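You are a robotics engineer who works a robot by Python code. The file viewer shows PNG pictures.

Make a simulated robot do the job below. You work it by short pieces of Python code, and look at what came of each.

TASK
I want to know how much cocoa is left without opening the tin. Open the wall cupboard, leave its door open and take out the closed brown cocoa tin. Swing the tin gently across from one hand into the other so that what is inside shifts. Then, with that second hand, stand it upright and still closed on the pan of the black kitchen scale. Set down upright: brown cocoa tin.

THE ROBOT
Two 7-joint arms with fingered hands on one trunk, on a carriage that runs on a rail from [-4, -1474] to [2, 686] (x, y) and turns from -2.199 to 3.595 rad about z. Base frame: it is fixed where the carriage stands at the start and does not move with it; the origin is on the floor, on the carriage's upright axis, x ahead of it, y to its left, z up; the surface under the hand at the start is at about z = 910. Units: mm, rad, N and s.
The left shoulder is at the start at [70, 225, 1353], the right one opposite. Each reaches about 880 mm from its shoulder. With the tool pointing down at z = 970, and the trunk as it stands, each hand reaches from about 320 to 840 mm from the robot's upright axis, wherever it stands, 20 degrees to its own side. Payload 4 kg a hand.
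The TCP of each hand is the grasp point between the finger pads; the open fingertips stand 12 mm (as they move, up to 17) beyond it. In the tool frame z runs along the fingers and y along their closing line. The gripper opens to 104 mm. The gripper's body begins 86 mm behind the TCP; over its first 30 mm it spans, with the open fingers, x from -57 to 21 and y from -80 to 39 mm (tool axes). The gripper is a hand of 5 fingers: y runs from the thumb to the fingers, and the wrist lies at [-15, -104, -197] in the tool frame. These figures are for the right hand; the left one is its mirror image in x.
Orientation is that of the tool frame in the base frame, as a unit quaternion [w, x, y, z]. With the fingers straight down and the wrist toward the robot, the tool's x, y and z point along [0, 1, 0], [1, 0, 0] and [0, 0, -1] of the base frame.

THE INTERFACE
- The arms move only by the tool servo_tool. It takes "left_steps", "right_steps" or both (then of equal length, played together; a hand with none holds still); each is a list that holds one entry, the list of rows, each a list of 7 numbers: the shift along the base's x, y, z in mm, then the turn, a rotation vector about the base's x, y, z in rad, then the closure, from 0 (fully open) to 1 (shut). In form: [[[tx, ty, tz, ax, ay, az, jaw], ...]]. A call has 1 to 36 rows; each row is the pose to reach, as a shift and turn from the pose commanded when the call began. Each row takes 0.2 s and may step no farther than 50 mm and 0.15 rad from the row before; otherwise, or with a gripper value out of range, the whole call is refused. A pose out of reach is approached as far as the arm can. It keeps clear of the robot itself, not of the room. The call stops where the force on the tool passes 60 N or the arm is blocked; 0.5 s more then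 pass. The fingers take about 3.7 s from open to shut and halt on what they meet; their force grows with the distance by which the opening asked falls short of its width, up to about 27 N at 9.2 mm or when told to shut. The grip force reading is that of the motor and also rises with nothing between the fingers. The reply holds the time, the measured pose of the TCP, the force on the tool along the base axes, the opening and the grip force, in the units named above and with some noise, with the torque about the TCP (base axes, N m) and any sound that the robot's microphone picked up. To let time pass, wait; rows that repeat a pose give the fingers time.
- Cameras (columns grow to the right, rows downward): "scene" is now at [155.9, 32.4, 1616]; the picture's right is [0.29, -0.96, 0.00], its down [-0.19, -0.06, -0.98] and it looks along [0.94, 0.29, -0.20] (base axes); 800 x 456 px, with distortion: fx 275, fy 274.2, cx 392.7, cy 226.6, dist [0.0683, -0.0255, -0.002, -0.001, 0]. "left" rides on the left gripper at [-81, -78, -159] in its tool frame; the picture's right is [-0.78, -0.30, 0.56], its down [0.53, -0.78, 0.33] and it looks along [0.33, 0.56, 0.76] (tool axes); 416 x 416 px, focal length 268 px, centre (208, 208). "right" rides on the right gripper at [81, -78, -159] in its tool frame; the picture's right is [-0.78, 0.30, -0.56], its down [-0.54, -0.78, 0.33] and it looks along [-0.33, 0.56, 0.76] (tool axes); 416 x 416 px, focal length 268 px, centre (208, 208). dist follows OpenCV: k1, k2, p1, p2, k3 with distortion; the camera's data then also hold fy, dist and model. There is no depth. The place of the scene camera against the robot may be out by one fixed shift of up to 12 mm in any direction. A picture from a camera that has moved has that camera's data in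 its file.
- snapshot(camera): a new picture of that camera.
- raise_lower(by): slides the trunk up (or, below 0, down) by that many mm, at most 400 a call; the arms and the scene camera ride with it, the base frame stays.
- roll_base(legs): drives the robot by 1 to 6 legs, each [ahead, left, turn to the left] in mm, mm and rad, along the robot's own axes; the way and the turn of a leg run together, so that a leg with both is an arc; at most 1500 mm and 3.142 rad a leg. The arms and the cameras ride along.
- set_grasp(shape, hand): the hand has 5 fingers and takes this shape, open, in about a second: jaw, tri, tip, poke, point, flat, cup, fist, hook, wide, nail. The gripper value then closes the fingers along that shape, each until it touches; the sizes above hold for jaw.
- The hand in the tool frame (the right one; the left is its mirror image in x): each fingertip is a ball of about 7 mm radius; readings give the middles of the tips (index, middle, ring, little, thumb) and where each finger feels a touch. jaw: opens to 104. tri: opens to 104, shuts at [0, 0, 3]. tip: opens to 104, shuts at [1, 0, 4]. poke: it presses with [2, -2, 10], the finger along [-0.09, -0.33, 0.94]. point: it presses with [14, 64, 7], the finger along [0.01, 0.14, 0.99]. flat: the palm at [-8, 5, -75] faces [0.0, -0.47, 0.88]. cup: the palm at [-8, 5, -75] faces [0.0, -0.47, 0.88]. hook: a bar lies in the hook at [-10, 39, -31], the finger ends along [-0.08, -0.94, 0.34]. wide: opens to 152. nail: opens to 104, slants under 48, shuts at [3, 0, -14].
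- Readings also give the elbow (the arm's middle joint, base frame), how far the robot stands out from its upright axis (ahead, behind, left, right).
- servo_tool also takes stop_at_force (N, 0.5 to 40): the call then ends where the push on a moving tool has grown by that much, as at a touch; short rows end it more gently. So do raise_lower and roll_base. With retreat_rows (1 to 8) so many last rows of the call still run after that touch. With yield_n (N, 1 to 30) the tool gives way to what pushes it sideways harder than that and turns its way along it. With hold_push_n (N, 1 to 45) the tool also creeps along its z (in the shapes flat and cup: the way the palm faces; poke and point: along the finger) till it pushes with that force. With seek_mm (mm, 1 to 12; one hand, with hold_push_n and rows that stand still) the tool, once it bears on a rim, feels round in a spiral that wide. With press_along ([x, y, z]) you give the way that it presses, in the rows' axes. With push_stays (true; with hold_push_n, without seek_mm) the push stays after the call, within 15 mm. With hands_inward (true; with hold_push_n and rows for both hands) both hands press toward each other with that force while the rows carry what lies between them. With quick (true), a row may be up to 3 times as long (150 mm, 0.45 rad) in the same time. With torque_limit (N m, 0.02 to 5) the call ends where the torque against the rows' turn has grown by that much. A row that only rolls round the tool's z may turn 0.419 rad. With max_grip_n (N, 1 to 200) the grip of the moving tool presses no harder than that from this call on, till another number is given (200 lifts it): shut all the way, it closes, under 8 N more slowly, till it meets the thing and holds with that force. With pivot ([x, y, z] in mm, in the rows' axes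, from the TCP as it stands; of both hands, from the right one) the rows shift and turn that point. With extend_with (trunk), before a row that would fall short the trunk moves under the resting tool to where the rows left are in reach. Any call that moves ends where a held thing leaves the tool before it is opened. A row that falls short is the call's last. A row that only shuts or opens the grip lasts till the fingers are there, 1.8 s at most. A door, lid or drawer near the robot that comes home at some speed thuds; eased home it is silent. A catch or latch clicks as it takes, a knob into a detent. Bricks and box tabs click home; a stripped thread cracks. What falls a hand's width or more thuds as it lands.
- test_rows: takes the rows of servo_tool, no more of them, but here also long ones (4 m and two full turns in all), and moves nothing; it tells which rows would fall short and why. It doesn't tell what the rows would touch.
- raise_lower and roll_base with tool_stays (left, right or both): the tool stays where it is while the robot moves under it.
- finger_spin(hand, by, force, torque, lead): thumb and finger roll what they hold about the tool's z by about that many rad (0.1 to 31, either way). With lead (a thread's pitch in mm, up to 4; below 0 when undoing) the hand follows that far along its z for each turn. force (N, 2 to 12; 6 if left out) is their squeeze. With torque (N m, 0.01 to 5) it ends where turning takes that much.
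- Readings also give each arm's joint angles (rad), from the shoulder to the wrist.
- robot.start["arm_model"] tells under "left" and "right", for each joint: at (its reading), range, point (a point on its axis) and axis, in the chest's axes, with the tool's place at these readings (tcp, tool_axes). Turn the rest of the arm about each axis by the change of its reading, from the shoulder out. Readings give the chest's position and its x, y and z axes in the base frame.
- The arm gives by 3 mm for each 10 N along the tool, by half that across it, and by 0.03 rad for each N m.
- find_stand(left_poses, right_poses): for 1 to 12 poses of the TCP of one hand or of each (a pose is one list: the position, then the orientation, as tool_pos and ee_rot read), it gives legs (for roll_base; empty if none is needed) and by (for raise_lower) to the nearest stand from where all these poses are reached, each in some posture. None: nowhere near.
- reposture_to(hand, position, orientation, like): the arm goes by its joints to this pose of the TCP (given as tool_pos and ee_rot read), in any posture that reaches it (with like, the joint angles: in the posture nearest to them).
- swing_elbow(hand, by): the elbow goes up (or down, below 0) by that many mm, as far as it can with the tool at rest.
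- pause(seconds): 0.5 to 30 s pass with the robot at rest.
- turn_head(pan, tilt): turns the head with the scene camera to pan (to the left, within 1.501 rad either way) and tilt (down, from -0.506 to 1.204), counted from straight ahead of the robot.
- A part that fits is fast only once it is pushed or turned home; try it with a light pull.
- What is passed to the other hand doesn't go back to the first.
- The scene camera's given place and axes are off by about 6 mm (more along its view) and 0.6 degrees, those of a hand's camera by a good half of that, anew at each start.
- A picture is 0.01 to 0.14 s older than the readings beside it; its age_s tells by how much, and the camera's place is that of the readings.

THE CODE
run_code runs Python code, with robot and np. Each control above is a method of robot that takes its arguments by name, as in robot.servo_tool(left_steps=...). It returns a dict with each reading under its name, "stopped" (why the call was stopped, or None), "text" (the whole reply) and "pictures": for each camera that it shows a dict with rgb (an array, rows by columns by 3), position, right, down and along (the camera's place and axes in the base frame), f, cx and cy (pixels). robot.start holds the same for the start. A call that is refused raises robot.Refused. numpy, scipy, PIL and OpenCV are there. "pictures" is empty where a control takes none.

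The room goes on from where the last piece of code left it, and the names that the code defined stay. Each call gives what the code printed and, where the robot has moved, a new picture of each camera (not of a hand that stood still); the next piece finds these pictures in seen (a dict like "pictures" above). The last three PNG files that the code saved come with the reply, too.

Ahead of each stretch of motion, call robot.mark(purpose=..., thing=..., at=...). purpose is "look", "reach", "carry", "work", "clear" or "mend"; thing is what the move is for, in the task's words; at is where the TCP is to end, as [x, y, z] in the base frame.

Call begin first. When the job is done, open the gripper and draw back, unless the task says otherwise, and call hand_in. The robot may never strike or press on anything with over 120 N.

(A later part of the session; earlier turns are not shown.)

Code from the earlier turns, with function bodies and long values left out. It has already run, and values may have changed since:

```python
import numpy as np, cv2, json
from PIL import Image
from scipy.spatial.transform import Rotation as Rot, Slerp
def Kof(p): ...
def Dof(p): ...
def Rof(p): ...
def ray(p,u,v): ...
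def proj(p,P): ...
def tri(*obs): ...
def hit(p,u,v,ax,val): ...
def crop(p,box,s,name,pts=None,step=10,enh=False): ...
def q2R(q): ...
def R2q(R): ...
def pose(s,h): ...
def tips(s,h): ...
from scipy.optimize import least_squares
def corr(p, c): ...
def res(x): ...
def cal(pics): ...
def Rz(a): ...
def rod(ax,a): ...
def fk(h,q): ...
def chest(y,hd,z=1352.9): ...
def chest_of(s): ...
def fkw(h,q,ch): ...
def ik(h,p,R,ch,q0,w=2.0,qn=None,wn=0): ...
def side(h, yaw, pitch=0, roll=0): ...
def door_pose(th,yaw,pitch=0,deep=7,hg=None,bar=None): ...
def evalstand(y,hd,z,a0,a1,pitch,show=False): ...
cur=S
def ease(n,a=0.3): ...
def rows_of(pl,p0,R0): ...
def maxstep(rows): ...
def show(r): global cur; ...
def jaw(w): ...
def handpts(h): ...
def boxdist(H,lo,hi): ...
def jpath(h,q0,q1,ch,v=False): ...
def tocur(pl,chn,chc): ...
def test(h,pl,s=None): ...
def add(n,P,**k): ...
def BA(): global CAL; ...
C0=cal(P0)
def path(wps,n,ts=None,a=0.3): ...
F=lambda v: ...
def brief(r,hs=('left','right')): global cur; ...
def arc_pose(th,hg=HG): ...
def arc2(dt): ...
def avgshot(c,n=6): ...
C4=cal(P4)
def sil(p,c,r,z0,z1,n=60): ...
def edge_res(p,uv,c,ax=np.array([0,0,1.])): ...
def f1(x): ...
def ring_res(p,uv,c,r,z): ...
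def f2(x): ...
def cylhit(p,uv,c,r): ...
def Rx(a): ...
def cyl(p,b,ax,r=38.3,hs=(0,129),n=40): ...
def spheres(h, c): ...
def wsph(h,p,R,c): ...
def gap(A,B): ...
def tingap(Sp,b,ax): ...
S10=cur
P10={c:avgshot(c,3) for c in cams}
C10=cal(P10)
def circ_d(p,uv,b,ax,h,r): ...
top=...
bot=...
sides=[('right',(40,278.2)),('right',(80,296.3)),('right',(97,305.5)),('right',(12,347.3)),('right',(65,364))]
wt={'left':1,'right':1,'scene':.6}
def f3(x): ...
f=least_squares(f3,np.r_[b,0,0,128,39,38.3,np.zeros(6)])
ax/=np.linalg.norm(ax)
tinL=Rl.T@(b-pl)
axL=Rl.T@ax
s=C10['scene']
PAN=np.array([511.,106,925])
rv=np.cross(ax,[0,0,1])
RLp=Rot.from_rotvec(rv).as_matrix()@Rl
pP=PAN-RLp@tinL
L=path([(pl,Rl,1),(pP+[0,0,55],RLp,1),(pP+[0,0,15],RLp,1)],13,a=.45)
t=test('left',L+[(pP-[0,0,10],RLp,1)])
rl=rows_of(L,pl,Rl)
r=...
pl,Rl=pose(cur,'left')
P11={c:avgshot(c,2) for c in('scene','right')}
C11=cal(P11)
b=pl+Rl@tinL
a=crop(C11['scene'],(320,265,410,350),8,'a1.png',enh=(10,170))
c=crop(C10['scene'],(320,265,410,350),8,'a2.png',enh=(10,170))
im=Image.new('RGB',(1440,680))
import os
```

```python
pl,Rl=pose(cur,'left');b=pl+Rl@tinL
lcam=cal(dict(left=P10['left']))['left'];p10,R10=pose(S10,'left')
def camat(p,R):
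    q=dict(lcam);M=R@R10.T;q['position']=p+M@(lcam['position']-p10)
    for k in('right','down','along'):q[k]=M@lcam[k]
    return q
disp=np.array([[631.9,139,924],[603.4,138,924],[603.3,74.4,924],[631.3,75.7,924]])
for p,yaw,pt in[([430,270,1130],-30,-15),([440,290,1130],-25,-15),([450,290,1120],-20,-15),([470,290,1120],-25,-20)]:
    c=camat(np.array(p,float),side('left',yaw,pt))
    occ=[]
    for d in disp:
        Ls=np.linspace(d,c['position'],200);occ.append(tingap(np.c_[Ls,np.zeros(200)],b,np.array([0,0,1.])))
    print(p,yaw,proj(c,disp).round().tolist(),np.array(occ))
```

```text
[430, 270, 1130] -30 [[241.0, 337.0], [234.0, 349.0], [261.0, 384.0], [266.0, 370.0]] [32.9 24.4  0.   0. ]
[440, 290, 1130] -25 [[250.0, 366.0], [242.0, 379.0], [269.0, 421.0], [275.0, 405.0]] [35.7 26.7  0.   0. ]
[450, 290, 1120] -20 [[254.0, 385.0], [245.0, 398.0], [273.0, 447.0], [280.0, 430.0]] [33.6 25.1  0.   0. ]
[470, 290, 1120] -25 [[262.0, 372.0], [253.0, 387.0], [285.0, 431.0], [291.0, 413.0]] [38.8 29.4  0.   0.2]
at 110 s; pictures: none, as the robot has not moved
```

```python
endL=np.array([475.,305,1175]);REnd=side('left',-33,-22)
c=camat(endL,REnd);print(proj(c,disp).round().tolist(),[tingap(np.c_[np.linspace(d,c['position'],200),np.zeros(200)],b,np.array([0,0,1.])) for d in disp])
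Lm=path([(pl,Rl,0),(pl-80*Rl[:,2],Rl,0),(endL,REnd,0)],16,a=.4)
L=[(pl,Rl,0)]*2+Lm
g=[tingap(wsph('left',p,R,0),b,np.array([0,0,1.])) for p,R,j in L];print(np.array(g))
t=test('left',L);rl=rows_of(L,pl,Rl);print(maxstep(rl),t)
assert t.startswith('every') and min(g)>=g[0]-.2
robot.mark(purpose="clear",thing="brown cocoa tin",at=F(endL))
brief(robot.servo_tool(left_steps=rl))
```

```text
[[248.0, 366.0], [241.0, 381.0], [270.0, 416.0], [276.0, 398.0]] [np.float64(47.8), np.float64(36.0), np.float64(0.0), np.float64(9.7)]
[  2.8   2.8   3.6   6.1   9.5  19.   34.3  41.7  41.6  45.6  55.5  70.7  89.5 109.8 128.9 144.6 154.9 158.5]
(np.float64(26.9), np.float64(0.019)) every row is in reach
t: 117.4
left_tool_pos: [473.9, 303.2, 1172.4]
left_ee_rot: [0.535, 0.233, 0.796, -0.16]
left_force: [-0.2, 0.0, 0.5]
left_wrist_torque: [-0.02, 0.02, -0.01]
left_gripper_width: 104.2
left_finger_force: 0.0
left_shape: jaw
left_fingertips: [[-6.6, 59.0, 3.2], [10.8, 59.7, 3.3], [27.5, 59.8, 0.2], [43.6, 55.9, -18.0], [-0.5, -59.5, 1.7]]
left_joint angles: [0.459, 0.946, -0.492, 1.892, 0.653, -0.564, 1.747]
left_elbow: [-55.0, 337.3, 1176.3]
right_tool_pos: [499.5, -149.1, 1161.2]
right_ee_rot: [-0.352, 0.643, 0.437, 0.522]
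right_force: [0.3, 0.9, -1.1]
right_wrist_torque: [0.03, 0.01, 0.02]
right_gripper_width: 97.7
right_finger_force: 0.1
right_shape: jaw
right_fingertips: [[4.6, 54.6, 3.7], [-11.0, 58.9, 3.3], [-28.1, 58.5, 0.5], [-43.2, 54.4, -18.2], [-0.1, -60.0, 2.2]]
right_joint angles: [-0.157, 0.901, -0.443, 2.498, -0.49, -0.918, 2.613]
right_elbow: [256.6, -602.2, 1131.1]
left joints allow a turn about the tool's z of: [6.283, -2.269]
trunk travel left (down, up): [-848.0, 92.0]
robot x, y, heading: [0.1, -188.9, 0.451]
chest position: [-0.8, -187.1, 1352.0]
stopped: None
at 118 s; pictures: scene, left
```

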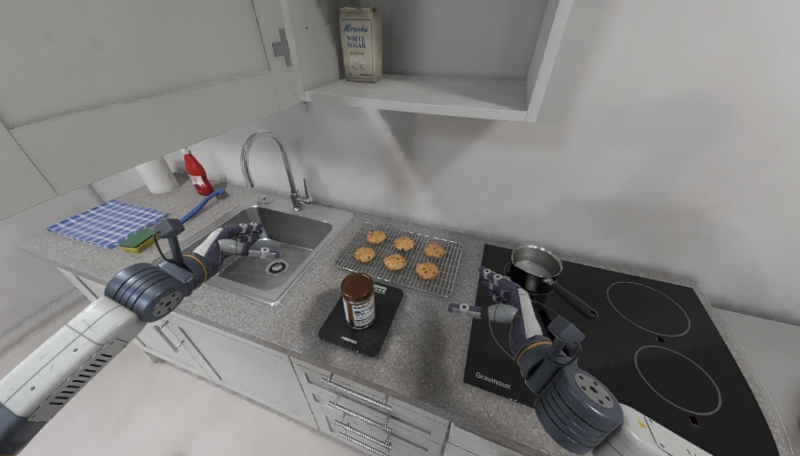

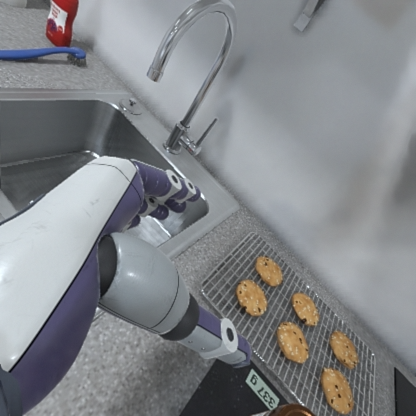

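```python
P12={c:avgshot(c,3) for c in('scene','left')};C12=cal(P12)
xs,ys=np.meshgrid(np.linspace(0,1,600),np.linspace(0,1,360))
Wp=np.c_[(588+60*ys).ravel(),(56+100*xs).ravel(),np.full(xs.size,924.)]
U=proj(C12['left'],Wp).reshape(360,600,2).astype(np.float32)
Image.fromarray(cv2.remap(P12['left']['rgb'],U[...,0],U[...,1],cv2.INTER_CUBIC)).save('a.png')
crop(C12['scene'],(305,260,415,365),8,'b.png',enh=(10,170),pts=cyl(C12['scene'],np.array([512,106,930.]),np.array([0,0,1.]),hs=(0,127),n=24))
Image.fromarray(np.clip(np.abs(P12['scene']['rgb'].astype(int)-P10['scene']['rgb'])*4,0,255).astype(np.uint8)).save('c.png')
print('door lower edge now',hit(C12['scene'],0,219,2,1420),hit(C12['scene'],150,160,2,1420),'before',hit(C4['scene'],156,278,2,1420))
```

```text
door lower edge now [ 197.097  301.224 1420.   ] [ 344.417  299.179 1420.   ] before [ 172.114  289.124 1420.   ]
at 122 s; pictures: a.png, b.png, c.png
```

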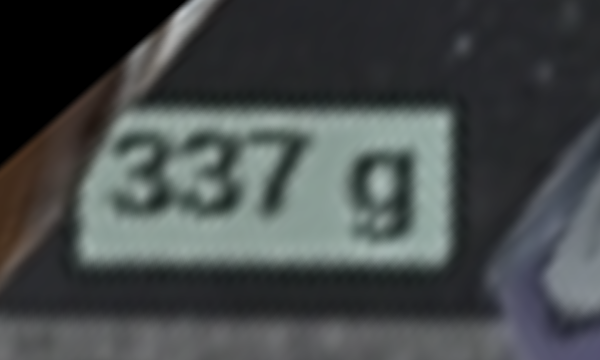

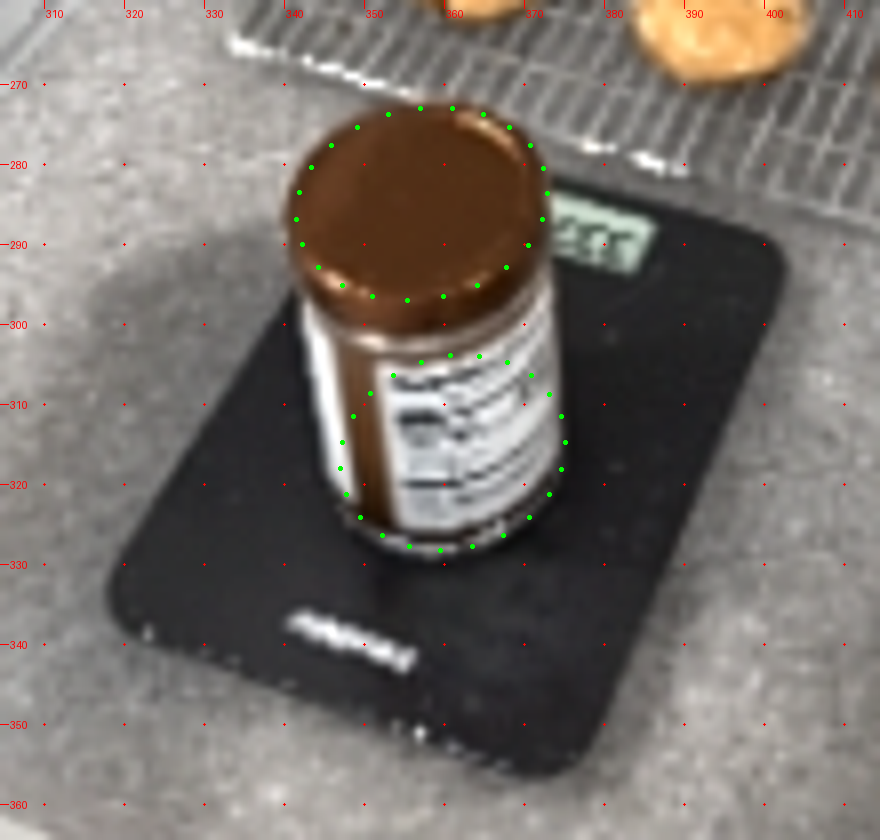

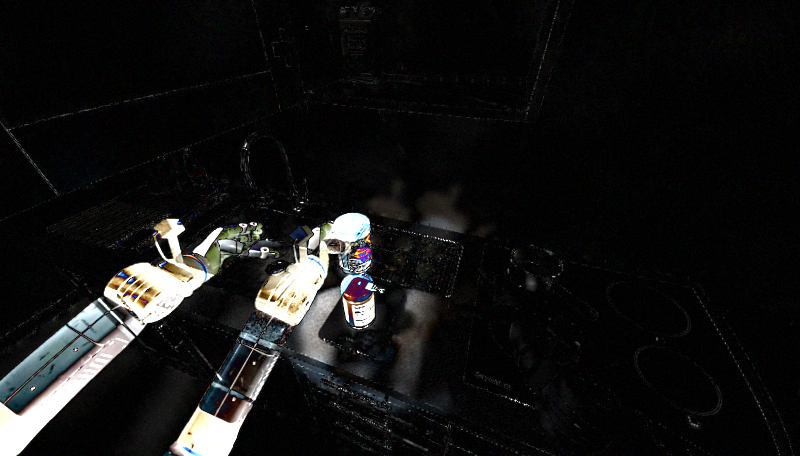

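Request:
hand_in()

```text
Handed in.
```

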